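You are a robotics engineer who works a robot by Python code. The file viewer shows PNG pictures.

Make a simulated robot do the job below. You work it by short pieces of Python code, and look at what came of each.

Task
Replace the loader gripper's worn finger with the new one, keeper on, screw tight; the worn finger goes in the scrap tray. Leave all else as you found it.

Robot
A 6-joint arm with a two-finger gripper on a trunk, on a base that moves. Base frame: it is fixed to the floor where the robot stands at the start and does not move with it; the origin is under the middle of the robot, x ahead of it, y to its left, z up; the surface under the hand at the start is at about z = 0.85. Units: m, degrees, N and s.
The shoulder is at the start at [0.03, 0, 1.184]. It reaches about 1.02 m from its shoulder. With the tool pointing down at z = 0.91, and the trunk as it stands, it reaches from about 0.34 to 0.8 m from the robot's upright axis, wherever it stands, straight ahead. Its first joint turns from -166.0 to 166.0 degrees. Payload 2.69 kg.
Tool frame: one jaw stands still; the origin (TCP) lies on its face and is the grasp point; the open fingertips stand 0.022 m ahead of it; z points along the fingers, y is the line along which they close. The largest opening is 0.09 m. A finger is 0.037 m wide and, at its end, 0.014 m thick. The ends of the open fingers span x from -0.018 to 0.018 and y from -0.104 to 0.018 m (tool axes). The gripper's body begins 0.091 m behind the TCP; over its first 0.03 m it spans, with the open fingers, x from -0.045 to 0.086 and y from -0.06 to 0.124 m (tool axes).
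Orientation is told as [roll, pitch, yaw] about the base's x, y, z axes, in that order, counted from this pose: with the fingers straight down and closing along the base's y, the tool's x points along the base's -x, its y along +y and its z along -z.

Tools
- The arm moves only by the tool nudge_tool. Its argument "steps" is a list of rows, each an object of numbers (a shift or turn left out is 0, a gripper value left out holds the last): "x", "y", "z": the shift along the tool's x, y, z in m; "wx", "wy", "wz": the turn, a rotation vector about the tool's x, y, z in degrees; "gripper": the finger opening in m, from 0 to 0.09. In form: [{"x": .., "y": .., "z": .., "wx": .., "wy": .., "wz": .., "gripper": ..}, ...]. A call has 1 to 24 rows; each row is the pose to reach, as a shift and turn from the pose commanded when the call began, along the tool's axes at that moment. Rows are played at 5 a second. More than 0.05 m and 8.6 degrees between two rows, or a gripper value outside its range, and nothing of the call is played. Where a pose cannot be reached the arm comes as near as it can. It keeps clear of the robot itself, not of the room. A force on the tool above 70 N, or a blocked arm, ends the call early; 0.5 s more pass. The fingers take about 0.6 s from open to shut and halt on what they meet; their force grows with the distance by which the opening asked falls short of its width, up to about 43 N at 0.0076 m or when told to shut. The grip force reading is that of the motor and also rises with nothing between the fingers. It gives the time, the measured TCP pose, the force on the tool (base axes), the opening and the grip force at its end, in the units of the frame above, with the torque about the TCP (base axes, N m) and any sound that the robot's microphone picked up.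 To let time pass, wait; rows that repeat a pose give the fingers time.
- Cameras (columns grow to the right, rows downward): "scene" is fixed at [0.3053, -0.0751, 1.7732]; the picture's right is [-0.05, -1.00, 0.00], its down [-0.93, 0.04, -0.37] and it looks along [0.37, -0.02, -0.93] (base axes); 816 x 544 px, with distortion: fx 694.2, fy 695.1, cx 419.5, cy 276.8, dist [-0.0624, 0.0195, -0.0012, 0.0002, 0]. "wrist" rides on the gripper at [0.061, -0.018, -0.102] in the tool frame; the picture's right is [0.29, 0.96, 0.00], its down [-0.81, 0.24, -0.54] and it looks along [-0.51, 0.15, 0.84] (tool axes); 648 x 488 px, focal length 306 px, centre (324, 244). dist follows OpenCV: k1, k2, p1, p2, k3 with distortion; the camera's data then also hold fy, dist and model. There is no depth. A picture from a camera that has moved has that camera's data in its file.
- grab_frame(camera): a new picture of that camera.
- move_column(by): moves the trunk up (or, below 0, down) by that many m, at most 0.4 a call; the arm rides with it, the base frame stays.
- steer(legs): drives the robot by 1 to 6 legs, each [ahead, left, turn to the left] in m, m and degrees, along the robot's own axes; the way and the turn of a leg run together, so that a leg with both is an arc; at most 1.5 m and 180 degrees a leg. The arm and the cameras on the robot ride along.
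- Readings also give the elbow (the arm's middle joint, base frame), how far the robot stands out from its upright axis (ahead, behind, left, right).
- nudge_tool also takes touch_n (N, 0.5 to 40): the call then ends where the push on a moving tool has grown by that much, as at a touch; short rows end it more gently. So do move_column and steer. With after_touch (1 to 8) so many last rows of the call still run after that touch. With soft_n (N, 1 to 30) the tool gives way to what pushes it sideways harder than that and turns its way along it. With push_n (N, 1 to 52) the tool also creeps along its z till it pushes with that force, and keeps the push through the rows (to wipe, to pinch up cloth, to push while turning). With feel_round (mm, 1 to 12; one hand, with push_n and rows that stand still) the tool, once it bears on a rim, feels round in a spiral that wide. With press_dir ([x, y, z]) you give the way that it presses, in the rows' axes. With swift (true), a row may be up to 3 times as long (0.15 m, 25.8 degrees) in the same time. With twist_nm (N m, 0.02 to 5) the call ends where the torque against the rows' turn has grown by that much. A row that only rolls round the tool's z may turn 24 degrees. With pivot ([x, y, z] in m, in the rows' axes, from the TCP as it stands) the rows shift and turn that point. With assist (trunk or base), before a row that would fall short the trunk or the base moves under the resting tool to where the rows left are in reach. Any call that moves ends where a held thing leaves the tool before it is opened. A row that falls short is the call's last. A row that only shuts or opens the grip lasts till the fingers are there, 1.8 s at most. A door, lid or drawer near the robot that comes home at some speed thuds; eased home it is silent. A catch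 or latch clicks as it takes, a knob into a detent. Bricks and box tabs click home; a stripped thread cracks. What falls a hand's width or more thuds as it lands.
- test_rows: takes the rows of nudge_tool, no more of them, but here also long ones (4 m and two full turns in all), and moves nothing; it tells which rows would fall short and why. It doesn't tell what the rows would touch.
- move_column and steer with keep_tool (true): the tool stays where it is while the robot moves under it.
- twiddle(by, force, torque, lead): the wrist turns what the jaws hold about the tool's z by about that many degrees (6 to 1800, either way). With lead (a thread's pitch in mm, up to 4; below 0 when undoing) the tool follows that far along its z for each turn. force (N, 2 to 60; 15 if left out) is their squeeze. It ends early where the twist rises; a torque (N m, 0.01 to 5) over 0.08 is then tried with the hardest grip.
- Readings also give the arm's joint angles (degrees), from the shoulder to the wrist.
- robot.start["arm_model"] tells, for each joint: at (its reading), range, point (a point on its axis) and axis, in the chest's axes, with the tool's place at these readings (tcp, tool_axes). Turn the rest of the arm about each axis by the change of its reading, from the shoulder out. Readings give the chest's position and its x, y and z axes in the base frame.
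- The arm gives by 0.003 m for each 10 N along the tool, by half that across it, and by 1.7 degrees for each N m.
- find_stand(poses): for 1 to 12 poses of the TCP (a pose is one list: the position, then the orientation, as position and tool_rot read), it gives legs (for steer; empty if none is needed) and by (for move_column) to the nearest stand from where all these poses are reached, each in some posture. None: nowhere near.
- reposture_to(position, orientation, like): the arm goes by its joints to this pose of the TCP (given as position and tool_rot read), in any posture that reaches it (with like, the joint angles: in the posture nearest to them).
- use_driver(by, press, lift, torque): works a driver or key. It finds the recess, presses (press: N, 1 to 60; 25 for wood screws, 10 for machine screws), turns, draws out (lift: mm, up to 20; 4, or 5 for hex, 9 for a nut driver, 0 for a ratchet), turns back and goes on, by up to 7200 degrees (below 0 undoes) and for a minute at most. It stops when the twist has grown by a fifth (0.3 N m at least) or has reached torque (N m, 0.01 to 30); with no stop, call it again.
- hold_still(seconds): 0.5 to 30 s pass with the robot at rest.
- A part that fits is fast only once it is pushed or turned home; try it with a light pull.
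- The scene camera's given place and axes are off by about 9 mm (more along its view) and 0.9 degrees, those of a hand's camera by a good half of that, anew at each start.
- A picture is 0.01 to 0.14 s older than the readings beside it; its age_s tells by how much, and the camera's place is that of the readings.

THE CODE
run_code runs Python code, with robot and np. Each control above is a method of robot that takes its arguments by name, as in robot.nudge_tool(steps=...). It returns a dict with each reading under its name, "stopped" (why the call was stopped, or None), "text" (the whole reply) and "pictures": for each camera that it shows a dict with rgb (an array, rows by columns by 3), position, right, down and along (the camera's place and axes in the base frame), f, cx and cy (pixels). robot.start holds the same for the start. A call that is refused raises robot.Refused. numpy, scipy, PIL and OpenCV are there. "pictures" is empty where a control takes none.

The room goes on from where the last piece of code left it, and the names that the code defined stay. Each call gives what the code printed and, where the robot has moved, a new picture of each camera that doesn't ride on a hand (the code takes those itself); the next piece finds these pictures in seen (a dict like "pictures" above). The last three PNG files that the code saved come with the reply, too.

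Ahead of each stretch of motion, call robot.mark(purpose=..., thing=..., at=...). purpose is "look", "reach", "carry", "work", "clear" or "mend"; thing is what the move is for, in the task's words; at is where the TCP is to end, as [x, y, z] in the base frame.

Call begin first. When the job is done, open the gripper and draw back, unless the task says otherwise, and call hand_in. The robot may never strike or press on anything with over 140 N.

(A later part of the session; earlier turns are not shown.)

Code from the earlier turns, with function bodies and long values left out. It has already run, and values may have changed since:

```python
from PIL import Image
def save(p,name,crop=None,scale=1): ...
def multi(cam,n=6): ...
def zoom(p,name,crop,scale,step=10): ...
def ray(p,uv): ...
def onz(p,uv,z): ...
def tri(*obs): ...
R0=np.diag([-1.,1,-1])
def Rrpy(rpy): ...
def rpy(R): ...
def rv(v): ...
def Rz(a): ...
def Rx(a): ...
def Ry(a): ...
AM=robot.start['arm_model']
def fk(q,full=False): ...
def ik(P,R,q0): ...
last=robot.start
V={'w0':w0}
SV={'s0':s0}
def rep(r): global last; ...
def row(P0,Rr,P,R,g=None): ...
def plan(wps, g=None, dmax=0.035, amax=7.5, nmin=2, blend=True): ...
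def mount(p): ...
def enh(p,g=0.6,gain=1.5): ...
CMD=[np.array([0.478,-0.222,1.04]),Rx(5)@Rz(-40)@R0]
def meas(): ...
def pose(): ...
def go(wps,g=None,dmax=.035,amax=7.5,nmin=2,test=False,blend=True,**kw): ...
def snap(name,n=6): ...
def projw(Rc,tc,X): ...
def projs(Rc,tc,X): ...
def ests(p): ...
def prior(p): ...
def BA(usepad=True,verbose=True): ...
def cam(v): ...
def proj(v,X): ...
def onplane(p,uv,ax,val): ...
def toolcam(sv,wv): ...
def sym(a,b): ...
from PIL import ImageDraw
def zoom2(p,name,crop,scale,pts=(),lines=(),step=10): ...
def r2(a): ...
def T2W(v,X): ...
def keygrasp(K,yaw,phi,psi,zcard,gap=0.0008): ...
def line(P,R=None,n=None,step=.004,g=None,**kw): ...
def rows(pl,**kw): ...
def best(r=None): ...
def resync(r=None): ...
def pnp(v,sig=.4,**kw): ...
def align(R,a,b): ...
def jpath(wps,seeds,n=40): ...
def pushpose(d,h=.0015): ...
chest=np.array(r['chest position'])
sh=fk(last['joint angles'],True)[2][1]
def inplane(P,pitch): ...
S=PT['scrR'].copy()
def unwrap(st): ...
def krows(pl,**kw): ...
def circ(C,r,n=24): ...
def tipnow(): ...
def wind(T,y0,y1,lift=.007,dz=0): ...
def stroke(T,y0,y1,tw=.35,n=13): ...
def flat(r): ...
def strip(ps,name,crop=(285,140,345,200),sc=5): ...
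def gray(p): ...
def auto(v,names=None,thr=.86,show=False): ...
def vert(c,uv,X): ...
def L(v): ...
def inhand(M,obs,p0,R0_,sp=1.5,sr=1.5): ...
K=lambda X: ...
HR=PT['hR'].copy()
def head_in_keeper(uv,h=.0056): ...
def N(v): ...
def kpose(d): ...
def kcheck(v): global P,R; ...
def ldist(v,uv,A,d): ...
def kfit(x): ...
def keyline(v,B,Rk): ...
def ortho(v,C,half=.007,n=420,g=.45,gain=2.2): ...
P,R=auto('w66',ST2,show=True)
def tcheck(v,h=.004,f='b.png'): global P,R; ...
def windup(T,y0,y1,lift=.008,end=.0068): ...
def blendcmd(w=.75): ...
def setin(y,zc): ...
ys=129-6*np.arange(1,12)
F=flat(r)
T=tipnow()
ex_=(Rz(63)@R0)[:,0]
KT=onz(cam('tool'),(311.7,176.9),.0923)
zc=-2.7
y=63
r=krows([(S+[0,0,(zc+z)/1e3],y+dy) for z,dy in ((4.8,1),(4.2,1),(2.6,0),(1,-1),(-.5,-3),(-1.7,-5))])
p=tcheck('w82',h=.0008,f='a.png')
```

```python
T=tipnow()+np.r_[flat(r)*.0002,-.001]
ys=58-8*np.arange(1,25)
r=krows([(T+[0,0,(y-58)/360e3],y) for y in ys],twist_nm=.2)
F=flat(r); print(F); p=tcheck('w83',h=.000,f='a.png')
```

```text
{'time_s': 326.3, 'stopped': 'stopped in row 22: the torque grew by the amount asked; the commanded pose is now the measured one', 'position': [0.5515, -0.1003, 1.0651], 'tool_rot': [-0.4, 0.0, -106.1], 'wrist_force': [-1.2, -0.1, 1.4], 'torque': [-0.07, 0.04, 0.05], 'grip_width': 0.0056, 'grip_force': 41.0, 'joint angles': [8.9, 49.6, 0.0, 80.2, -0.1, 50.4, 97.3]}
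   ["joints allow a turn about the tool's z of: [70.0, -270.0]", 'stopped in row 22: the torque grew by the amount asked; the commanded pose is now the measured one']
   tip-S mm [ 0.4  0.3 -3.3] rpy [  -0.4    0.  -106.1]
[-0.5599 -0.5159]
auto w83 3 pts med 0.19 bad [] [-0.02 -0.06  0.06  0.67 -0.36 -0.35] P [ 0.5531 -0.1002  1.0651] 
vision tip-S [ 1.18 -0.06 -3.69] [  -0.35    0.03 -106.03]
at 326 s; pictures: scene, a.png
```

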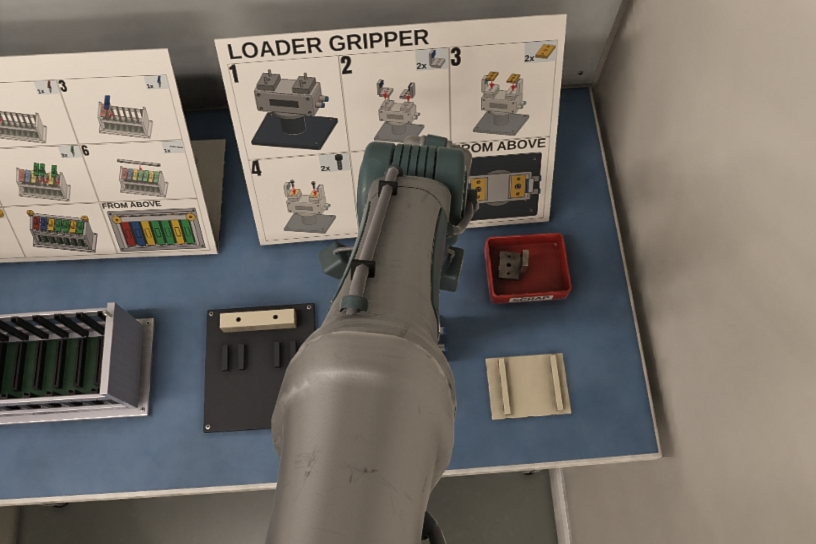

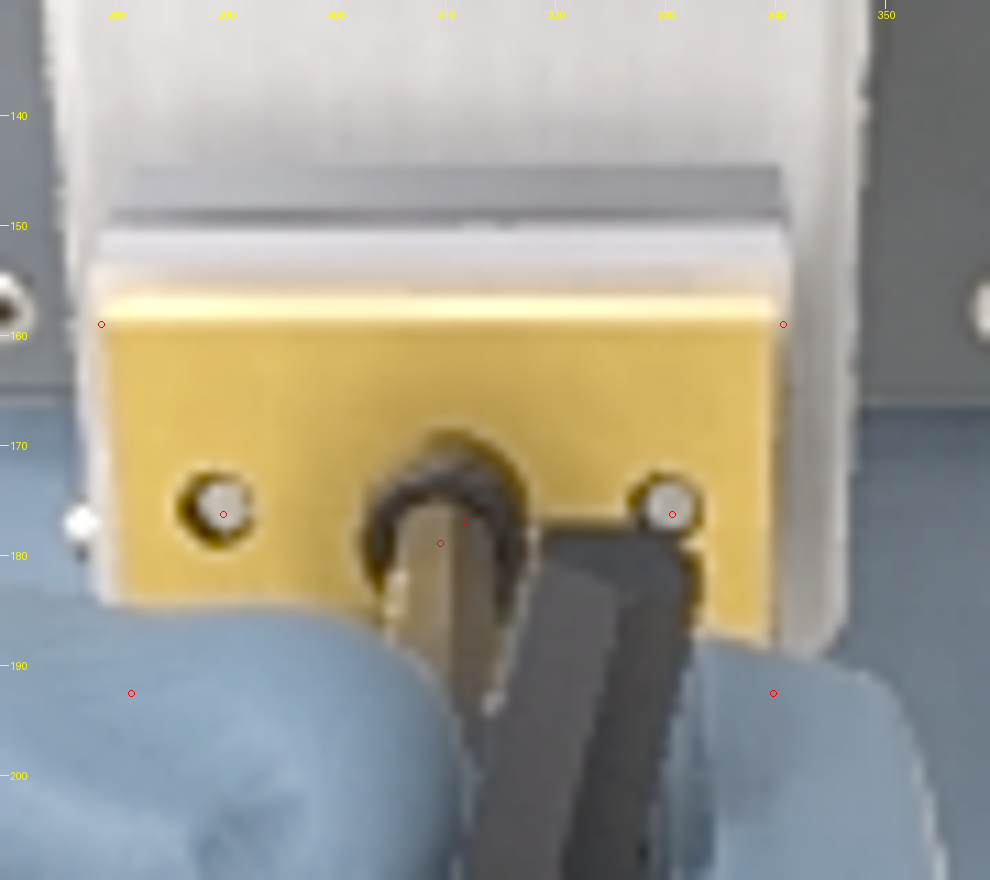

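```python
T=tipnow()+[0,0,-.0025]; y=rpy(CMD[1])[2]; print((T-S)*1e3,y)
LOG=[]; ps=[V['w83']]
for i in range(3):
    r=krows([(T,y-2),(T,y-4),(T,y-4)]); y-=4
    q=snap('t%d'%i,3); ps.append(q)
    LOG.append((y,r['tool_rot'][2],r['torque'][2],r['grip_width'],r['wrist_force'][2],*flat(r))); 
    if r['stopped'] or r['torque'][2]>.6 or r['grip_width']>.0063: break
print(np.array(LOG).round(4))
strip(ps,'a.png',crop=(280,150,350,270),sc=4)
```

```text
[ 0.4107  0.343  -5.8357] -106.0980900875055
{'time_s': 327.1, 'stopped': None, 'position': [0.5518, -0.101, 1.065], 'tool_rot': [0.2, -0.1, -109.7], 'wrist_force': [-1.2, -0.1, 5.7], 'torque': [-0.07, -0.02, 0.22], 'grip_width': 0.0056, 'grip_force': 41.5, 'joint angles': [8.9, 49.4, 0.0, 80.7, -0.1, 49.5, 100.9]}
   ["joints allow a turn about the tool's z of: [70.0, -270.0]"]
   tip-S mm [ 1.2 -0.3 -3.2] rpy [   0.2   -0.1 -109.7]
{'time_s': 327.7, 'stopped': None, 'position': [0.5519, -0.1012, 1.0649], 'tool_rot': [0.4, -0.4, -113.5], 'wrist_force': [-1.1, -1.3, 5.2], 'torque': [-0.1, -0.03, 0.31], 'grip_width': 0.0056, 'grip_force': 41.2, 'joint angles': [8.8, 49.4, 0.0, 80.8, -0.6, 49.4, 105.0]}
   ["joints allow a turn about the tool's z of: [60.0, -270.0]"]
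   tip-S mm [ 0.9 -1.1 -3.6] rpy [   0.4   -0.4 -113.4]
{'time_s': 328.4, 'stopped': None, 'position': [0.552, -0.1019, 1.064], 'tool_rot': [0.5, -0.2, -117.2], 'wrist_force': [-2.1, -1.8, 4.0], 'torque': [-0.23, -0.07, 0.32], 'grip_width': 0.0056, 'grip_force': 41.4, 'joint angles': [8.8, 49.3, 0.0, 80.9, -0.7, 49.2, 108.9]}
   ["joints allow a turn about the tool's z of: [60.0, -280.0]"]
   tip-S mm [ 0.6 -1.  -3.7] rpy [   0.5   -0.3 -117.3]
[[-110.0981 -109.7       0.22      0.0056    5.7       0.1077   -0.2713]
 [-114.0981 -113.5       0.31      0.0056    5.2       0.2073   -0.8349]
 [-118.0981 -117.2       0.32      0.0056    4.        0.2324   -2.1053]]
at 328 s; pictures: scene, a.png
```

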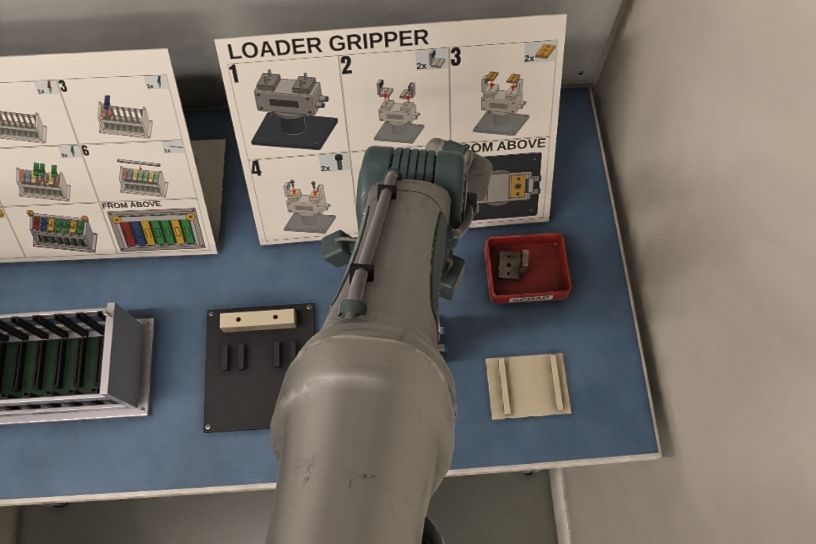

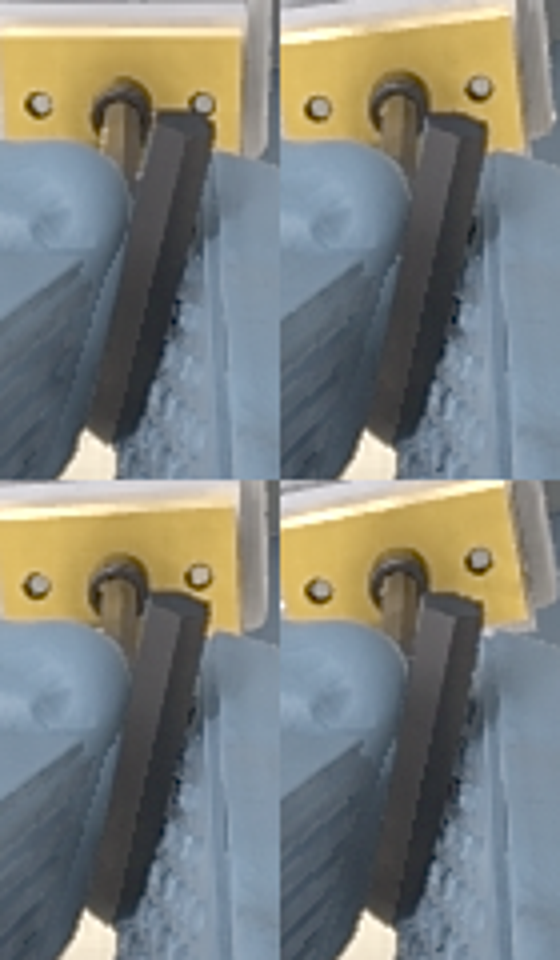

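```python
ps=[ps[-1]]; T=T+[0,0,-.0007]
for i in range(3,6):
    T=T+np.r_[np.clip(flat(r)*.00025,-.0006,.0006),0]
    r=krows([(T,y-4),(T,y-8),(T,y-8)]); y-=8
    q=snap('t%d'%i,3); ps.append(q)
    LOG.append((y,r['tool_rot'][2],r['torque'][2],r['grip_width'],r['wrist_force'][2],*flat(r))); 
    if r['stopped'] or r['torque'][2]>.8 or r['grip_width']>.0063: break
print(np.array(LOG).round(4))
strip(ps,'a.png',crop=(280,150,350,270),sc=4)
```

```text
{'time_s': 329.3, 'stopped': None, 'position': [0.554, -0.1037, 1.0658], 'tool_rot': [0.5, -0.3, -125.5], 'wrist_force': [-2.4, -1.8, 7.6], 'torque': [-0.34, 0.0, 0.42], 'grip_width': 0.0056, 'grip_force': 40.9, 'joint angles': [8.9, 49.6, 0.0, 80.5, -0.7, 49.5, 117.0]}
   ["joints allow a turn about the tool's z of: [50.0, -290.0]"]
   tip-S mm [ 0.8 -1.6 -3.1] rpy [   0.6   -0.3 -125.4]
{'time_s': 330.0, 'stopped': None, 'position': [0.553, -0.1046, 1.0651], 'tool_rot': [0.4, -0.6, -133.4], 'wrist_force': [-3.9, -0.7, 6.5], 'torque': [-0.31, 0.06, 0.45], 'grip_width': 0.0056, 'grip_force': 41.6, 'joint angles': [9.0, 49.9, 0.0, 79.9, -0.9, 50.0, 125.0]}
   ["joints allow a turn about the tool's z of: [40.0, -290.0]"]
   tip-S mm [ 0.3 -1.6 -3.3] rpy [   0.4   -0.6 -133.3]
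{'time_s': 330.8, 'stopped': None, 'position': [0.5537, -0.1044, 1.0644], 'tool_rot': [0.2, -0.4, -141.0], 'wrist_force': [-4.6, 1.4, 5.7], 'torque': [-0.25, 0.04, 0.5], 'grip_width': 0.0056, 'grip_force': 41.4, 'joint angles': [9.2, 50.0, 0.0, 79.7, -0.6, 50.2, 132.4]}
   ["joints allow a turn about the tool's z of: [40.0, -300.0]"]
   tip-S mm [-0.3 -0.9 -4.2] rpy [   0.2   -0.4 -141.1]
[[-110.0981 -109.7       0.22      0.0056    5.7       0.1077   -0.2713]
 [-114.0981 -113.5       0.31      0.0056    5.2       0.2073   -0.8349]
 [-118.0981 -117.2       0.32      0.0056    4.        0.2324   -2.1053]
 [-126.0981 -125.5       0.42      0.0056    7.6      -0.181    -2.855 ]
 [-134.0981 -133.4       0.45      0.0056    6.5      -1.0419   -2.4288]
 [-142.0981 -141.        0.5       0.0056    5.7      -1.0805   -1.5202]]
at 331 s; pictures: scene, a.png
```

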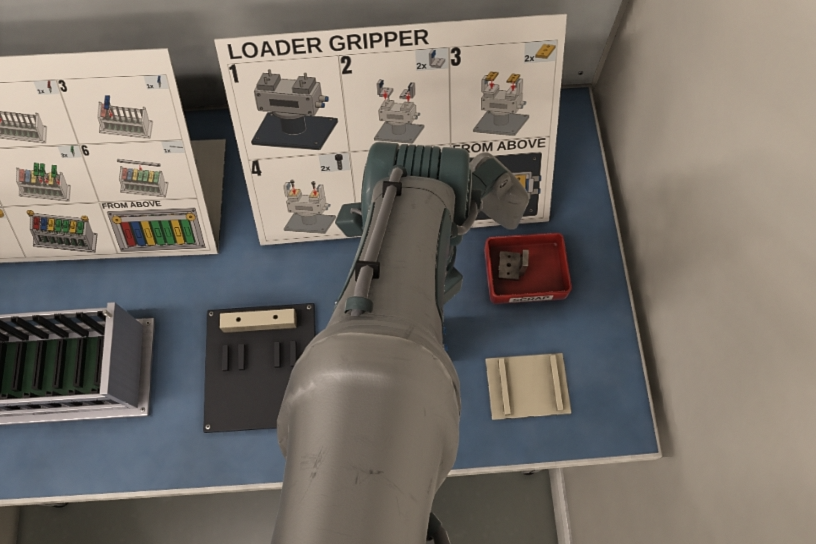

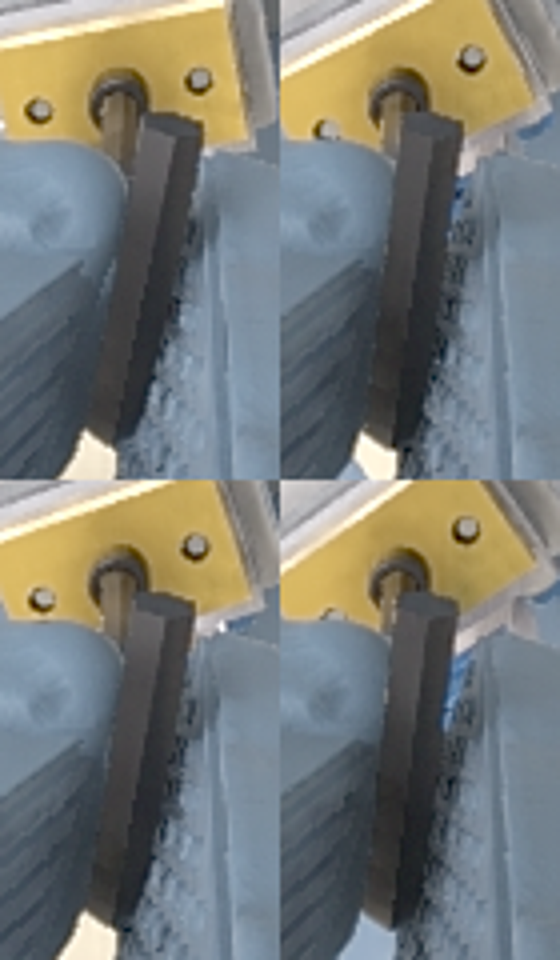

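```python
ps=[ps[-1]]
for i in range(6,9):
    Fm=.6*np.array(r['wrist_force'][:2])+.4*flat(r)
    T=T+np.r_[np.clip(Fm*.00022,-.0007,.0007),0]
    r=krows([(T,y-4),(T,y-8),(T,y-8)]); y-=8
    q=snap('t%d'%i,3); ps.append(q)
    LOG.append((y,r['tool_rot'][2],r['torque'][2],r['grip_width'],r['wrist_force'][2],*flat(r))); 
    if r['stopped'] or r['torque'][2]>.8 or r['grip_width']>.0066 or r['torque'][2]<.35: break
print(np.array(LOG).round(4))
strip(ps,'a.png',crop=(280,150,350,270),sc=4)
```

```text
{'time_s': 331.6, 'stopped': None, 'position': [0.554, -0.1073, 1.0652], 'tool_rot': [0.3, -0.1, -149.0], 'wrist_force': [-3.0, 0.4, 6.4], 'torque': [-0.31, 0.02, 0.62], 'grip_width': 0.0056, 'grip_force': 41.1, 'joint angles': [9.3, 50.0, 0.0, 79.8, -0.5, 50.1, 140.0]}
   ["joints allow a turn about the tool's z of: [30.0, -310.0]"]
   tip-S mm [ 0.  -1.2 -4.4] rpy [   0.3   -0.2 -149. ]
{'time_s': 332.2, 'stopped': None, 'position': [0.5544, -0.1077, 1.064], 'tool_rot': [0.3, -0.3, -156.7], 'wrist_force': [-3.1, 1.8, 6.0], 'torque': [-0.3, 0.01, 0.76], 'grip_width': 0.0056, 'grip_force': 41.3, 'joint angles': [9.4, 50.0, 0.0, 79.7, -0.4, 50.2, 147.5]}
   ["joints allow a turn about the tool's z of: [20.0, -320.0]"]
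   tip-S mm [-0.4 -0.6 -4.3] rpy [   0.3   -0.3 -156.7]
{'time_s': 333.1, 'stopped': None, 'position': [0.5534, -0.1083, 1.0649], 'tool_rot': [0.5, 0.1, -164.6], 'wrist_force': [0.4, 2.9, 5.1], 'torque': [-0.35, 0.05, 0.72], 'grip_width': 0.0056, 'grip_force': 41.3, 'joint angles': [9.5, 49.6, 0.0, 80.4, -0.5, 49.5, 155.5]}
   ["joints allow a turn about the tool's z of: [10.0, -330.0]"]
   tip-S mm [-0.8 -0.3 -4.2] rpy [   0.5    0.1 -164.6]
[[-110.0981 -109.7       0.22      0.0056    5.7       0.1077   -0.2713]
 [-114.0981 -113.5       0.31      0.0056    5.2       0.2073   -0.8349]
 [-118.0981 -117.2       0.32      0.0056    4.        0.2324   -2.1053]
 [-126.0981 -125.5       0.42      0.0056    7.6      -0.181    -2.855 ]
 [-134.0981 -133.4       0.45      0.0056    6.5      -1.0419   -2.4288]
 [-142.0981 -141.        0.5       0.0056    5.7      -1.0805   -1.5202]
 [-150.0981 -149.        0.62      0.0056    6.4      -0.4744   -2.306 ]
 [-158.0981 -156.7       0.76      0.0056    6.       -0.4205   -1.9323]
 [-166.0981 -164.6       0.72      0.0056    5.1       0.0378   -2.1157]]
at 333 s; pictures: scene, a.png
```

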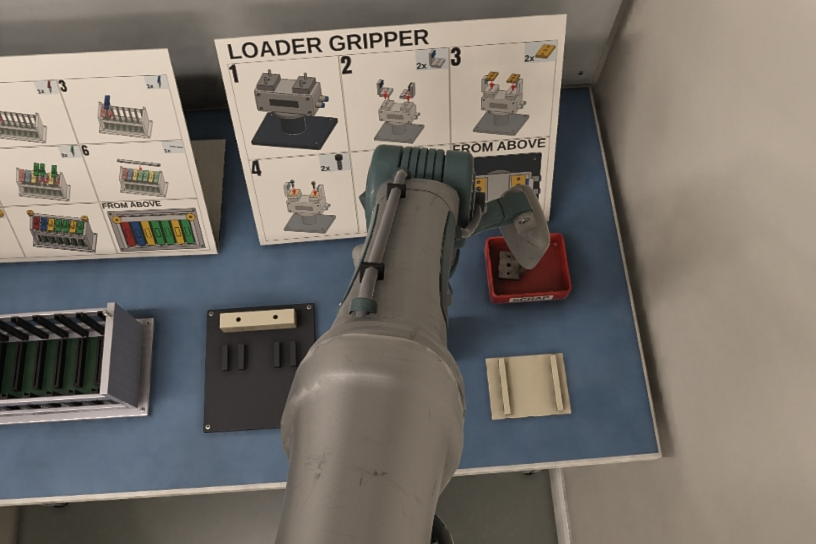

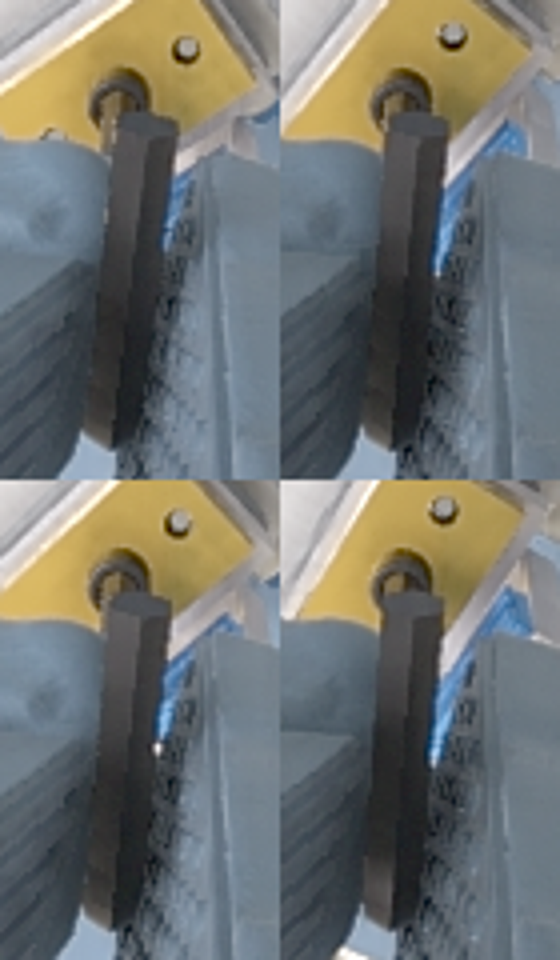

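```python
ps=[ps[-1]]
for i in range(9,11):
    Fm=.6*np.array(r['wrist_force'][:2])+.4*flat(r)
    T=T+np.r_[np.clip(Fm*.0002,-.0005,.0005),0]
    r=krows([(T,y-3.3),(T,y-6.6),(T,y-6.6)]); y-=6.6
    q=snap('t%d'%i,3); ps.append(q)
    LOG.append((y,r['tool_rot'][2],r['torque'][2],r['grip_width'],r['wrist_force'][2],*flat(r))); 
    if r['stopped'] or r['torque'][2]>1.0 or r['grip_width']>.0066 or r['torque'][2]<.6: break
print(np.array(LOG).round(4))
strip(ps,'a.png',crop=(280,150,350,270),sc=4)
```

```text
{'time_s': 333.8, 'stopped': None, 'position': [0.5527, -0.1087, 1.0632], 'tool_rot': [0.4, 0.1, -171.0], 'wrist_force': [-1.6, 2.8, 5.5], 'torque': [-0.33, 0.03, 0.85], 'grip_width': 0.0056, 'grip_force': 41.7, 'joint angles': [9.5, 49.7, 0.0, 80.3, -0.5, 49.6, 161.8]}
   ["joints allow a turn about the tool's z of: [10.0, -330.0]"]
   tip-S mm [-1.2 -0.9 -5. ] rpy [   0.5    0.1 -171. ]
{'time_s': 334.6, 'stopped': None, 'position': [0.5526, -0.1092, 1.0632], 'tool_rot': [0.5, 0.0, -177.5], 'wrist_force': [-2.1, 2.9, 5.9], 'torque': [-0.3, 0.03, 0.96], 'grip_width': 0.0056, 'grip_force': 41.0, 'joint angles': [9.6, 49.8, 0.0, 80.2, -0.6, 49.8, 168.3]}
   ["joints allow a turn about the tool's z of: [0.0, -340.0]"]
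   tip-S mm [-1.6 -0.6 -4.8] rpy [   0.5   -0.  -177.5]
[[-110.0981 -109.7       0.22      0.0056    5.7       0.1077   -0.2713]
 [-114.0981 -113.5       0.31      0.0056    5.2       0.2073   -0.8349]
 [-118.0981 -117.2       0.32      0.0056    4.        0.2324   -2.1053]
 [-126.0981 -125.5       0.42      0.0056    7.6      -0.181    -2.855 ]
 [-134.0981 -133.4       0.45      0.0056    6.5      -1.0419   -2.4288]
 [-142.0981 -141.        0.5       0.0056    5.7      -1.0805   -1.5202]
 [-150.0981 -149.        0.62      0.0056    6.4      -0.4744   -2.306 ]
 [-158.0981 -156.7       0.76      0.0056    6.       -0.4205   -1.9323]
 [-166.0981 -164.6       0.72      0.0056    5.1       0.0378   -2.1157]
 [-172.6981 -171.        0.85      0.0056    5.5      -0.2737   -2.0266]
 [-179.2981 -177.5       0.96      0.0056    5.9      -0.3726   -1.7982]]
at 335 s; pictures: scene, a.png
```

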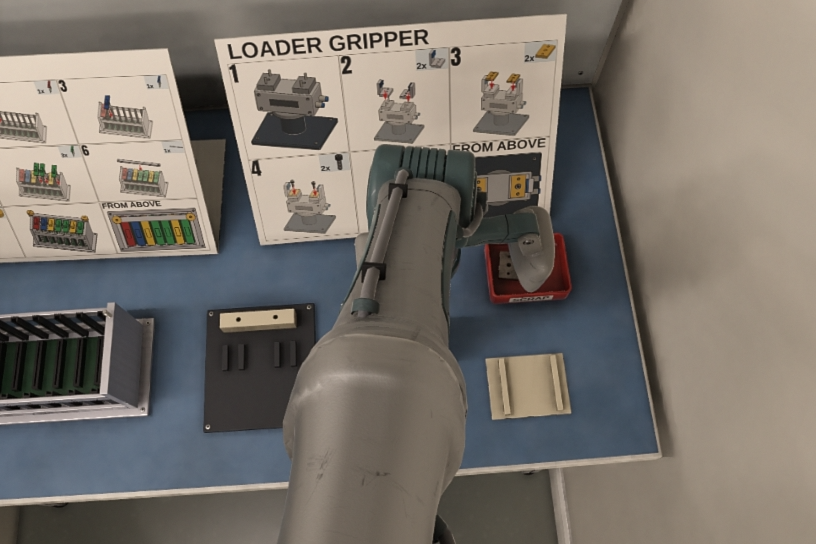

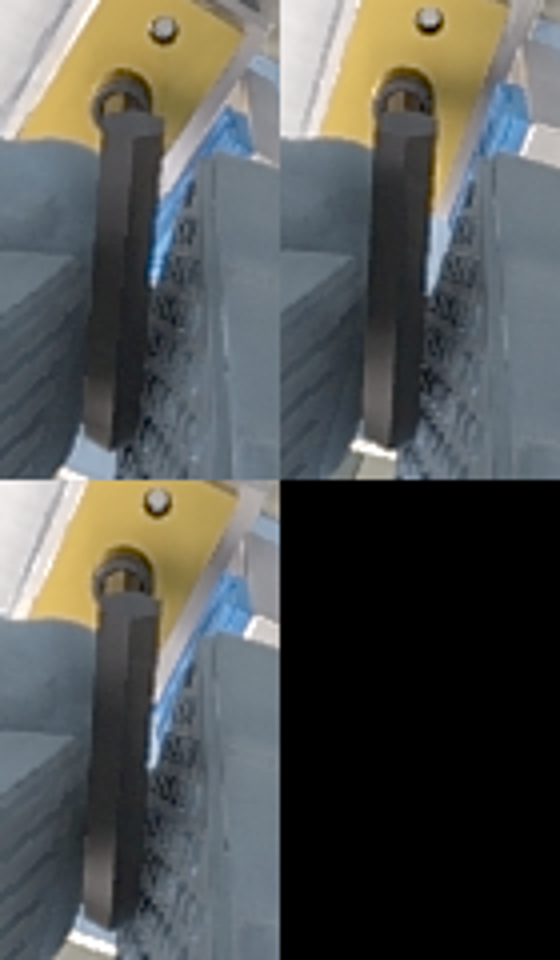

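```python
for v in ['w%d'%i for i in range(0,24)]:
    q=V[v]; print(v,np.round(q['P'],4),'z',q['R'][:,2].round(2),'x',q['R'][:,0].round(2),q.get('q'))
print('sh',sh,'chest',chest); print({k:AM[k] for k in ('point','axis','tcp','at')})
def sheet(vs,name,cols=3,sc=.6):
    ims=[Image.fromarray(enh(V[v])['rgb']).resize((int(648*sc),int(488*sc))) for v in vs]
    W_,H_=ims[0].size; im=Image.new('RGB',(W_*cols,H_*((len(ims)+cols-1)//cols)))
    for i,(a,v) in enumerate(zip(ims,vs)):
        ImageDraw.Draw(a).text((5,5),v,fill=(255,0,0)); im.paste(a,(W_*(i%cols),H_*(i//cols)))
    im.save(name)
sheet(['w%d'%i for i in range(3,15)],'a.png',4); sheet(['w%d'%i for i in range(15,23)],'b.png',4)
print(list(SV))
```

```text
w0 [ 0.4745 -0.189   1.1423] z [-0.  0. -1.] x [-1. -0.  0.] None
w1 [ 0.4779 -0.2217  1.0412] z [ 0.    0.08 -1.  ] x [-0.76  0.64  0.05] None
w2 [ 0.4815 -0.255   0.945 ] z [ 0.    0.26 -0.97] x [-0.08  0.96  0.26] [35.2, 41.5, 0.0, 103.2, 17.5, 45.3, 36.6]
w3 [ 0.4683 -0.2683  0.9025] z [ 0.33  0.15 -0.93] x [-0.03  0.99  0.15] [40.2, 41.3, 0.0, 117.8, 60.5, 21.9, -7.3]
w4 [ 0.472  -0.2665  0.8895] z [ 0.33  0.15 -0.93] x [-0.03  0.99  0.15] [39.8, 43.1, 0.0, 117.1, 63.0, 21.3, -9.6]
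w5 [ 0.4788 -0.266   0.8767] z [ 0.33  0.15 -0.93] x [-0.03  0.99  0.15] [39.1, 45.2, 0.0, 115.9, 65.5, 20.7, -11.6]
w6 [ 0.4775 -0.2658  0.8751] z [ 0.33  0.15 -0.93] x [-0.03  0.99  0.15] [39.3, 45.1, 0.0, 116.3, 66.8, 20.7, -13.2]
w7 [ 0.4787 -0.2078  1.0053] z [ 0.26 -0.01 -0.96] x [-0.56  0.81 -0.16] [28.1, 24.9, 0.0, 123.7, 21.3, 18.8, 7.0]
w8 [ 0.3685 -0.1677  0.8867] z [-0.02  0.47 -0.88] x [-1.   -0.03  0.01] [39.1, 43.2, 0.0, 122.3, 34.3, 38.6, -72.1]
w9 [ 0.368  -0.1511  0.8494] z [-0.  0. -1.] x [-1.   -0.04  0.  ] [24.2, 42.0, 0.0, 133.8, 1.7, 4.2, -28.0]
w10 [ 0.3694 -0.1481  0.8937] z [-0.    0.01 -1.  ] x [-1.   -0.04  0.  ] [17.9, 41.4, 0.0, 115.5, 0.4, 23.1, -20.4]
w11 [ 0.4876 -0.1558  0.8795] z [ 0.31  0.   -0.95] x [-0.95 -0.03 -0.31] [17.2, 47.6, 0.0, 106.5, 32.2, 10.3, -50.0]
w12 [ 0.4685 -0.1551  0.8766] z [ 0.31  0.   -0.95] x [-0.95 -0.03 -0.31] [17.9, 46.6, 0.0, 110.1, 42.6, 8.4, -61.2]
w13 [ 0.39   -0.149   0.9748] z [ 0.82  0.03 -0.58] x [-0.58 -0.02 -0.82] [28.7, 54.0, 0.0, 136.2, -27.7, -63.9, -5.7]
w14 [ 0.3284 -0.151   0.8454] z [1.   0.04 0.01] x [ 0.01  0.   -1.  ] [41.4, 98.0, 0.0, 112.6, -48.0, -112.2, -22.3]
w15 [ 0.3646 -0.1481  0.8481] z [1.   0.01 0.  ] x [ 0. -0. -1.] [34.9, 96.3, 0.0, 111.0, -39.0, -112.1, -17.0]
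w16 [ 0.3644 -0.1485  0.8482] z [ 1.    0.01 -0.  ] x [-0.   -0.01 -1.  ] [35.0, 96.2, 0.0, 111.1, -39.1, -111.9, -17.3]
w17 [ 0.3644 -0.1485  0.8482] z [ 1.    0.01 -0.  ] x [-0.   -0.01 -1.  ] [35.0, 96.2, 0.0, 111.1, -39.1, -111.9, -17.4]
w18 [ 0.3982 -0.1431  0.9993] z [ 0.8  -0.17 -0.57] x [-0.56  0.12 -0.82] [18.9, 50.1, 0.0, 139.7, -6.1, -65.1, -1.1]
w19 [ 0.5399 -0.103   1.0809] z [ 0.  0. -1.] x [-0.98  0.18  0.  ] [9.2, 46.8, 0.0, 83.3, -0.2, 49.8, 1.0]
w20 [ 0.5439 -0.1034  1.0732] z [ 0.05 -0.08 -1.  ] x [ 0.72 -0.69  0.09] [7.7, 46.1, 0.0, 86.1, -6.3, 44.3, -139.5]
w21 [ 0.5519 -0.1076  1.0699] z [ 0. -0. -1.] x [0.98 0.18 0.  ] [9.5, 49.0, 0.0, 80.6, -0.2, 50.2, 160.4]
w22 [ 0.5479 -0.103   1.0669] z [ 0. -0. -1.] x [ 0.26  0.97 -0.  ] [9.1, 48.9, 0.0, 81.4, -0.1, 49.4, 95.8]
w23 [ 0.5476 -0.1121  1.0684] z [ 0. -0. -1.] x [ 0.77 -0.64  0.  ] [9.9, 48.8, 0.0, 81.4, -0.1, 49.5, -149.8]
sh [-0.0884 -0.0009  1.2829] chest [-0.1156 -0.0019  1.2823]
{'point': [[0.0276, 0.0009, -0.1724], [0.0272, 0.001, 0.0007], [0.0578, -0.012, 0.1178], [0.1645, -0.0574, 0.38], [0.2759, -0.1048, 0.3446], [0.4689, -0.1869, 0.2002], [0.4692, -0.187, 0.1302]], 'axis': [[0.0024, -0.0009, -1.0], [0.3914, 0.9202, 0.0001], [0.0, 0.0, 0.0], [0.3914, 0.9202, 0.0001], [0.758, -0.3223, -0.567], [0.3917, 0.9201, 0.0005], [0.0038, -0.001, -1.0]], 'tcp': [0.4698, -0.1871, -0.0378], 'at': [23.04, 16.06, 0.0, 108.63, 0.03, 55.24, -23.06]}
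['s0', 's1', 's2', 's3', 's7', 's13', 's14', 's15', 's17', 's18', 's19', 's38', 's62']
at 335 s; pictures: a.png, b.png
```

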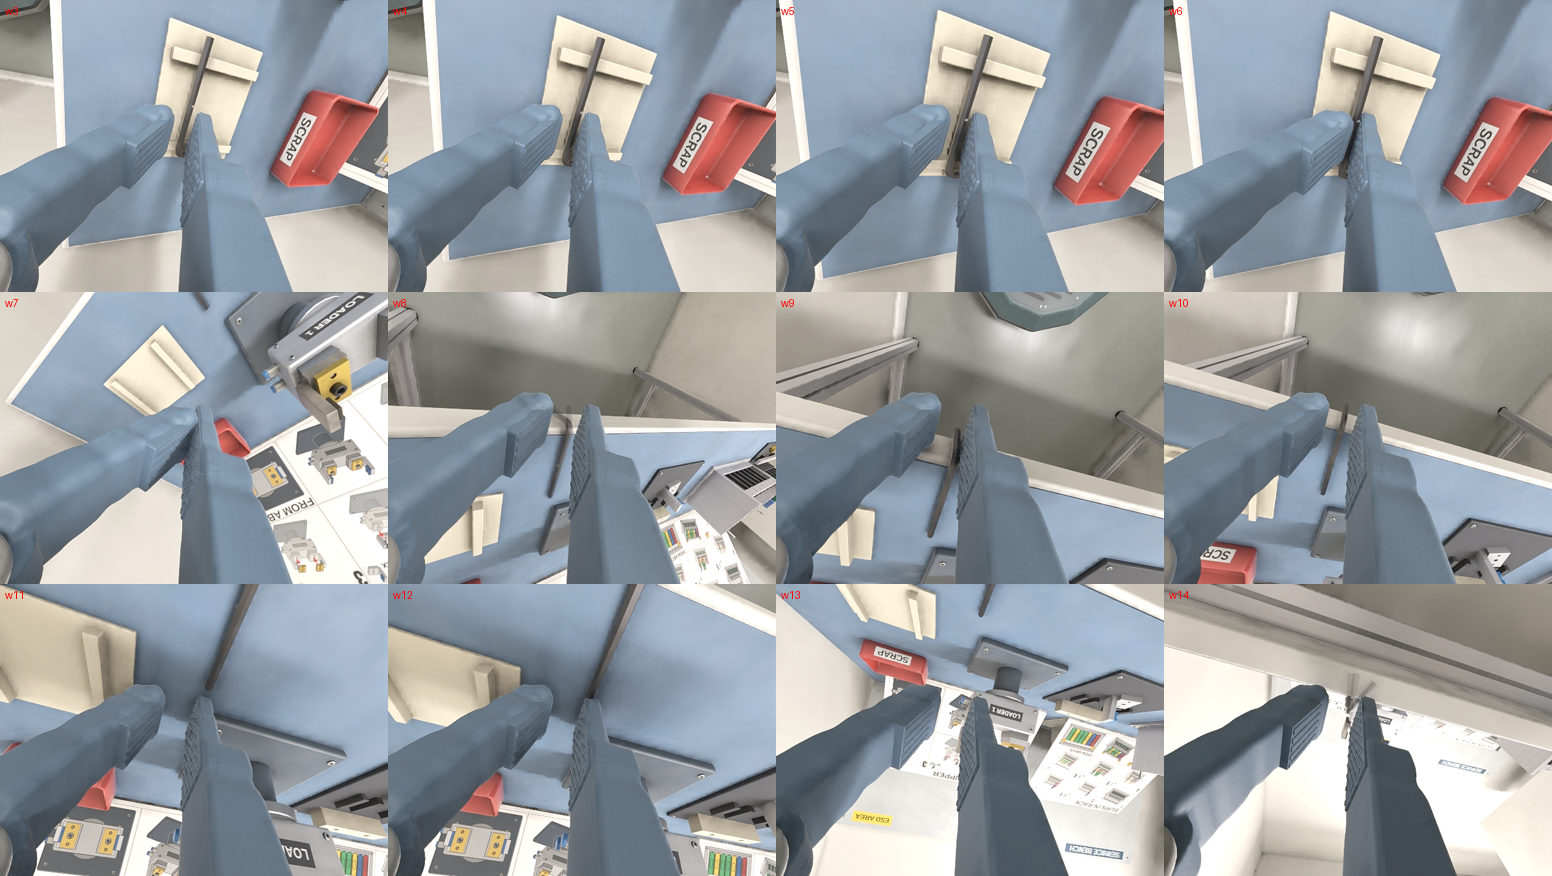

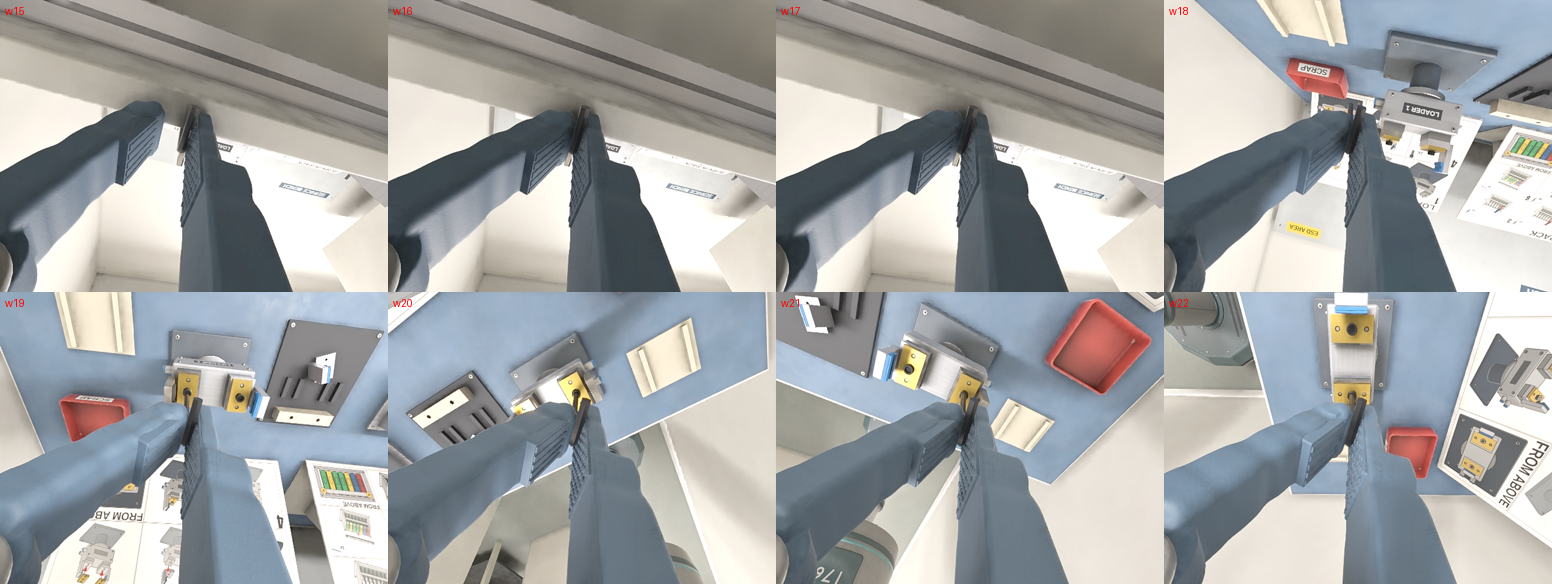

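```python
def sidepose(psi,dn):
    z=Rz(psi)@np.array([np.cos(np.radians(dn)),0,-np.sin(np.radians(dn))]); yv=Rz(psi)@np.array([0,-1.,0]); return np.c_[np.cross(yv,z),yv,z]
PSI,DN=-22,25
Rsd=sidepose(PSI,DN); PIN=np.array([0,-.0034,.0045])
Kpin=np.array([HR[0],HR[1],.854+.056]); Psd=Kpin-Rsd@PIN
a_t=Rsd.T@np.array([0,0,1.])
def finalR(phi,inc):
    # key axis a along -y, raised by inc at the bend end; fixed finger on top by phi
    a=np.array([0,-np.cos(np.radians(inc)),np.sin(np.radians(inc))]); u=np.array([0,np.sin(np.radians(inc)),np.cos(np.radians(inc))])
    yv=-np.cos(np.radians(phi))*np.array([1.,0,0])+np.sin(np.radians(phi))*u
    A=np.c_[a,yv,np.cross(a,yv)]; yt=np.array([0,1.,0]); at=a_t-yt*(a_t@yt); at/=np.linalg.norm(at); B=np.c_[at,yt,np.cross(at,yt)]
    return A@B.T
Rf=finalR(18,9); Pf=np.array([.4785,-.259,.872])-Rf@PIN
print('final z',Rf[:,2],'x',Rf[:,0])
q=np.array(last['joint angles'])
Rp2=Rz(-100)@R0; Pp2=np.array([HR[0],HR[1],.8543])-Rp2@KT
for nm,(Pp,Rp) in dict(park=(Pp2,Rp2),pre=(Psd-Rsd[:,2]*.06,Rsd),side=(Psd,Rsd),fin=(Pf,Rf)).items():
    q,c=ik(Pp,Rp,[0,55,0,90,-60 if nm in('pre','side') else 0,50,0 if nm!='fin' else -100]); print(nm,Pp,q.round(),round(c,4),'wrist',fk(q,True)[2][5])
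def boxpts(x,y,z,n=5): return np.array([[a,b,c] for a in np.linspace(*x,n) for b in np.linspace(*y,n) for c in np.linspace(*z,n)])
HAND=np.vstack([boxpts((-.045,.045),(-.06,.06),(-.17,-.091)),boxpts((-.045,.05),(.06,.13),(-.175,-.11)),boxpts((.04,.105),(-.05,.015),(-.15,-.085)),boxpts((-.055,.055),(-.055,.055),(-.29,-.17)),boxpts((-.028,.028),(-.075,.03),(-.09,-.03))])
OB=dict(table=([.387,-.44,0],[1,1,.862]),loader=([.515,-.155,.85],[.58,-.02,.999]),plate=([.49,-.14,.85],[.60,-.015,.86]),rack=([.46,.255,.85],[.62,.6,.965]),wall=([0,-1,0],[1,-.435,2]),sign=([.725,-.4,.85],[.9,.6,1.1]),tray=([.61,-.32,.85],[.70,-.21,.885]),block=([.59,.055,.85],[.615,.16,.877]))
def clear(Pp,Rp):
    X=Pp+HAND@Rp.T
    return {k:round(float(np.linalg.norm(np.maximum(0,np.maximum(np.array(a)-X,X-np.array(b))),axis=1).min()),3) for k,(a,b) in OB.items()}
print(clear(Pp2,Rp2)); print(clear(Psd,Rsd)); print(clear(Pf,Rf))
s_w=Rz(PSI+90+12)@np.array([1.,0,0]); print('short arm final',Rf@Rsd.T@s_w)
```

```text
final z [-0.2801  0.2826 -0.9174] x [-0.1306 -0.958  -0.2552]
park [0.6081 0.0912 0.9466] [ -8.  68.   0.  62.  -0.  50. 108.] 0.0 wrist [0.608  0.0912 1.1846]
pre [0.5483 0.1024 0.9373] [ -23.   67.    0.  106. -133.   60.   -6.] 0.0 wrist [0.3483 0.1832 1.0378]
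side [0.5987 0.082  0.9119] [ -19.   72.    0.   96. -135.   56.   -9.] 0.0 wrist [0.3987 0.1629 1.0125]
fin [ 0.4765 -0.2601  0.8772] [  27.   80.    0.   52.    7.   71. -116.] 0.0 wrist [ 0.5432 -0.3273  1.0955]
{'table': 0.115, 'loader': 0.08, 'plate': 0.14, 'rack': 0.084, 'wall': 0.459, 'sign': 0.0, 'tray': 0.284, 'block': 0.1}
{'table': 0.037, 'loader': 0.04, 'plate': 0.079, 'rack': 0.053, 'wall': 0.426, 'sign': 0.112, 'tray': 0.267, 'block': 0.023}
{'table': 0.013, 'loader': 0.088, 'plate': 0.109, 'rack': 0.495, 'wall': 0.029, 'sign': 0.115, 'tray': 0.049, 'block': 0.302}
short arm final [ 0.9945 -0.0164 -0.1032]
at 335 s; pictures: none, as the robot has not moved
```

```python
robot.mark(purpose='carry',thing='hex key',at=Pp2.tolist())
print((T-S)*1e3,y)
Tn=np.r_[T[:2]+(S[:2]-T[:2])*.55,T[2]]
r=krows([((T+Tn)/2+[0,0,.001],y+4),(Tn+[0,0,.002],y+8),(Tn+[0,0,.005],y+9),(Tn+[0,0,.010],y+9),(Tn+[0,0,.018],y+9),(Tn+[0,.002,.032],y+9)])
p=tcheck('w84',h=0); save(enh(p),'a.png',scale=2)
```

```text
[-1.5837 -1.0623 -6.5357] -179.2980900875055
{'time_s': 336.1, 'stopped': None, 'position': [0.5523, -0.1072, 1.0952], 'tool_rot': [0.2, 0.2, -170.2], 'wrist_force': [0.3, 0.2, -0.2], 'torque': [-0.02, 0.01, -0.02], 'grip_width': 0.0051, 'grip_force': 41.5, 'joint angles': [9.4, 47.1, 0.0, 80.0, -0.1, 52.4, 160.8]}
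   ["joints allow a turn about the tool's z of: [10.0, -330.0]"]
   tip-S mm [-1.   1.7 26.8] rpy [   0.2    0.2 -170.2]
auto w84 10 pts med 0.22 bad [] [-0.   -0.02 -0.01  0.86 -0.62 -0.25] P [ 0.5542 -0.1072  1.0953] 
vision tip-S [-0.12  1.03 26.54] [   0.23    0.25 -170.23]
at 336 s; pictures: scene, b.png, a.png
```

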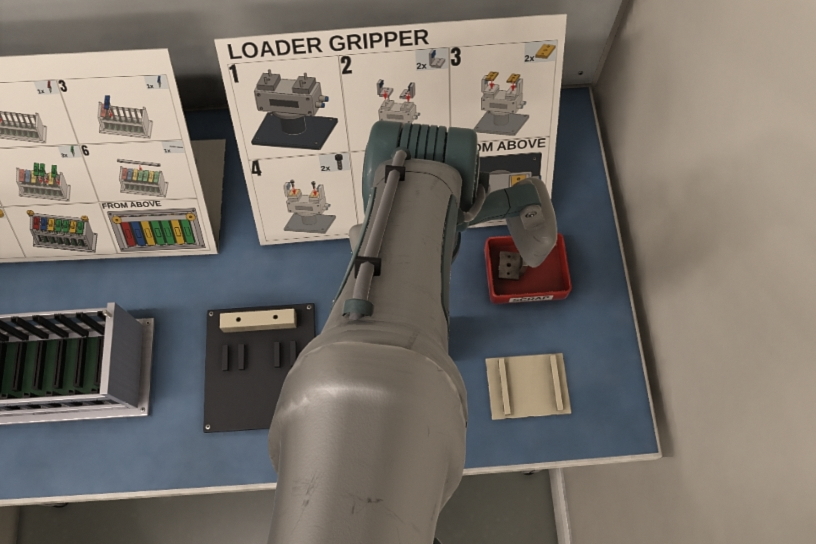

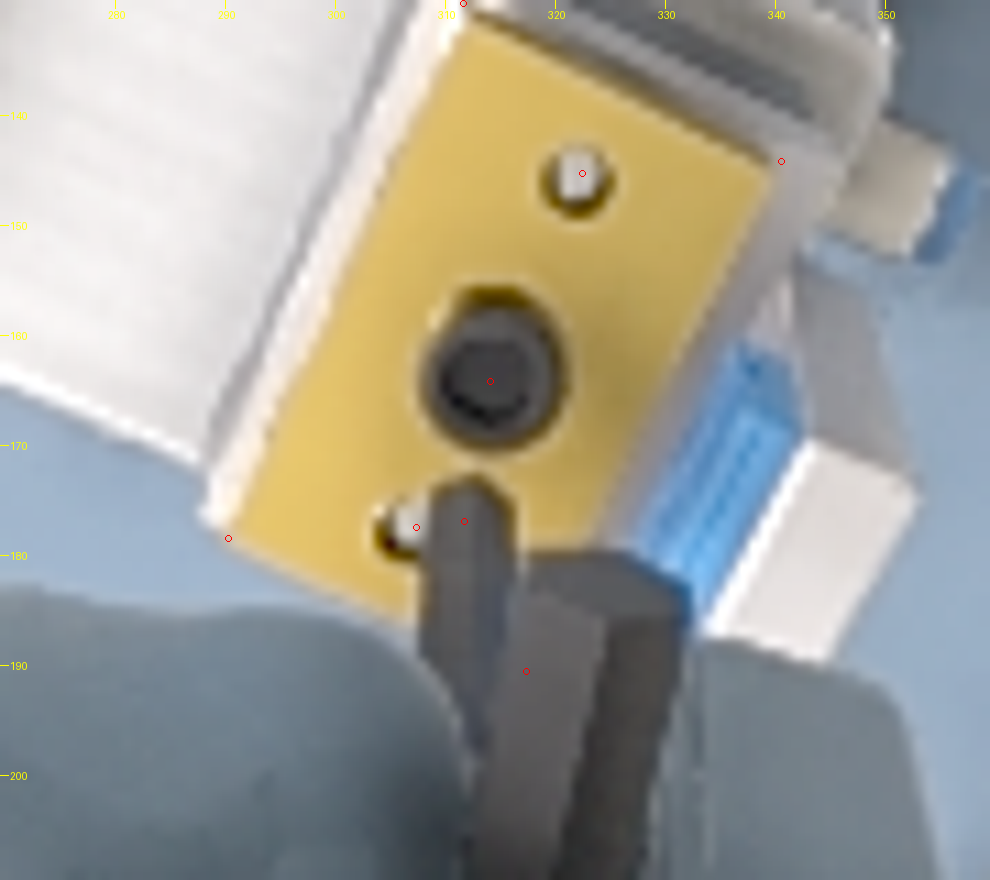

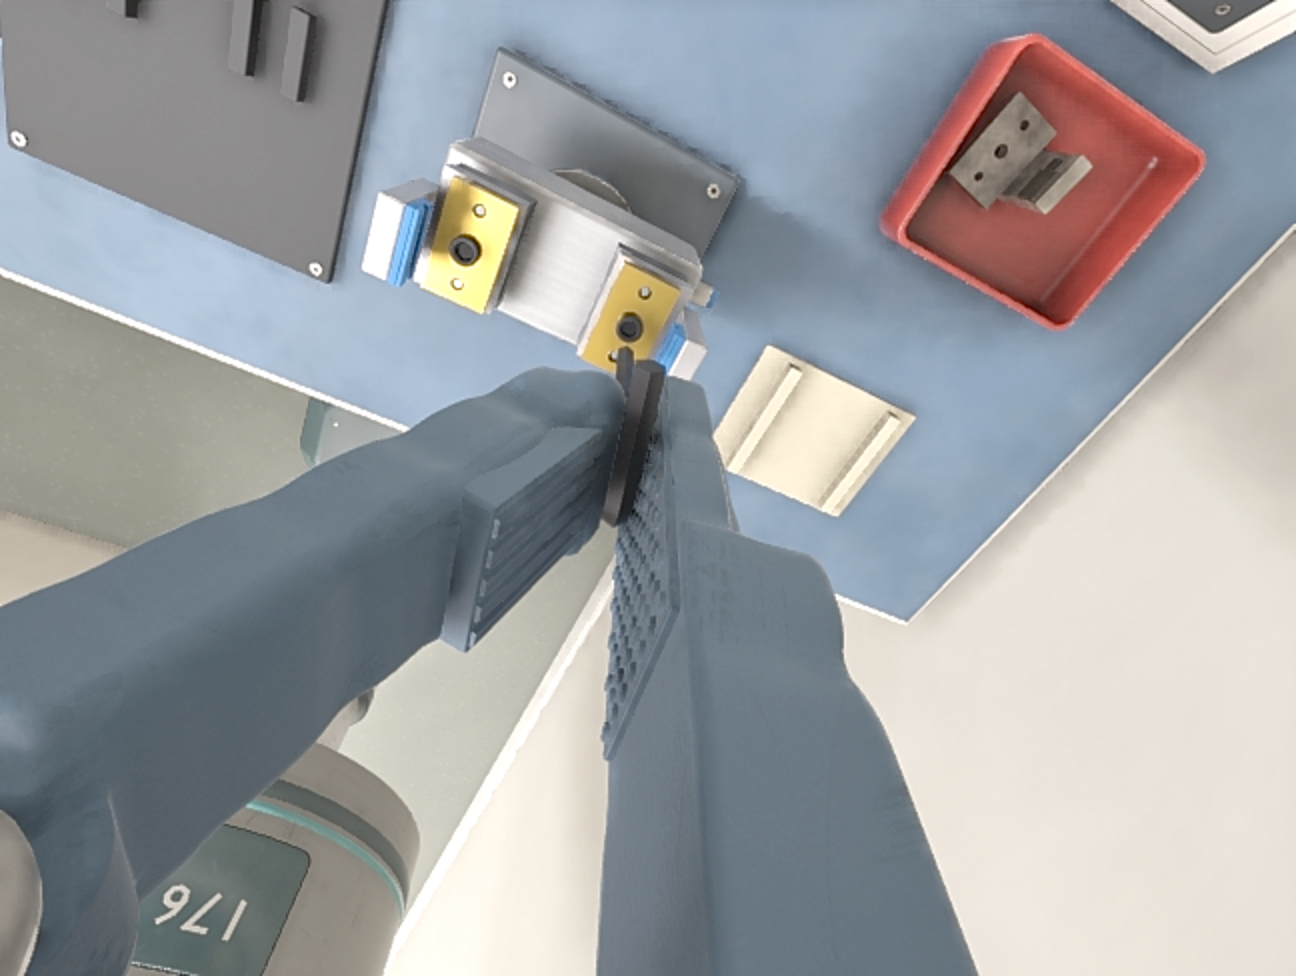

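```python
KT=onz(cam('tool'),(312.2,176.8),.0912); print(KT)
blendcmd(.7)
Rp2=Rz(-96)@R0; Ph=HR+[0,0,.007]-Rp2@KT
P0_,R0_=pose()
wps=[(P0_+[.002,.02,.025],Rz(-160)@R0),(Ph+[-.012,-.05,.145],Rz(-118)@R0),(Ph+[0,0,.06],Rp2),(Ph,Rp2)]
for x in plan(wps,None,.035,8.3): print((x[0]+x[1]@KT).round(3),rpy(x[1]).round())
r=go(wps,dmax=.035,amax=8.3)
BL2=['b1','b2','b3','b4','plateLf','matRf','matLf','hL','matR','matL']
def hcheck(v):
    global P,R
    p=snap(v); P,R=auto(v,BL2,show=True)
    print('vision tip-HR',((P+R@KT-HR)*1e3).round(2),rpy(R).round(2),'cmd',((tipnow()-HR)*1e3).round(2))
    zoom2(enh(p),'b.png',(285,145,345,205),15,pts=[proj('tool',KT)[0],proj(v,HR)[0]])
    return p
p=hcheck('w85')
```

```text
[-0.0076 -0.0028  0.0912]
vision [ 0.4577  0.9277 27.6459] cmd [-0.1316  1.4107 26.5643]
[ 0.547 -0.101  1.01 ] [   0.    0. -168.]
[ 0.549 -0.086  1.025] [   0.    0. -160.]
[ 0.555 -0.066  1.029] [   0.    0. -153.]
[ 0.563 -0.043  1.029] [   0.    0. -145.]
[ 0.57  -0.02   1.028] [   0.    0. -137.]
[0.578 0.003 1.028] [   0.    0. -129.]
[0.586 0.025 1.027] [   0.    0. -122.]
[0.592 0.044 1.012] [   0.    0. -114.]
[0.597 0.061 0.983] [   0.    0. -106.]
[0.602 0.076 0.954] [  0.   0. -99.]
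[0.604 0.083 0.925] [  0.   0. -96.]
[0.604 0.084 0.894] [  0.   0. -96.]
[0.604 0.084 0.883] [  0.   0. -96.]
{'time_s': 339.8, 'stopped': None, 'position': [0.6076, 0.091, 0.9737], 'tool_rot': [0.2, 0.3, -96.3], 'wrist_force': [-0.2, 0.5, 0.0], 'torque': [0.02, 0.0, 0.01], 'grip_width': 0.0051, 'grip_force': 40.9, 'joint angles': [-7.3, 64.3, 0.0, 65.0, 0.2, 50.2, 103.5]}
   ["joints allow a turn about the tool's z of: [70.0, -270.0]"]
   meas-cmd mm [ 0.3  0.1 -0.7] deg [ 0.28 -0.23 -0.3 ]
auto w85 3 pts med 0.24 bad [] [-0.01 -0.01 -0.01  0.47 -0.9   0.48] P [0.6077 0.0901 0.9751] ['b1', 'b2', 'hL']
vision tip-HR [ 0.8  -0.47  7.66] [  0.22   0.23 -96.3 ] cmd [ 0. -0.  7.]
at 340 s; pictures: scene, b.png
```

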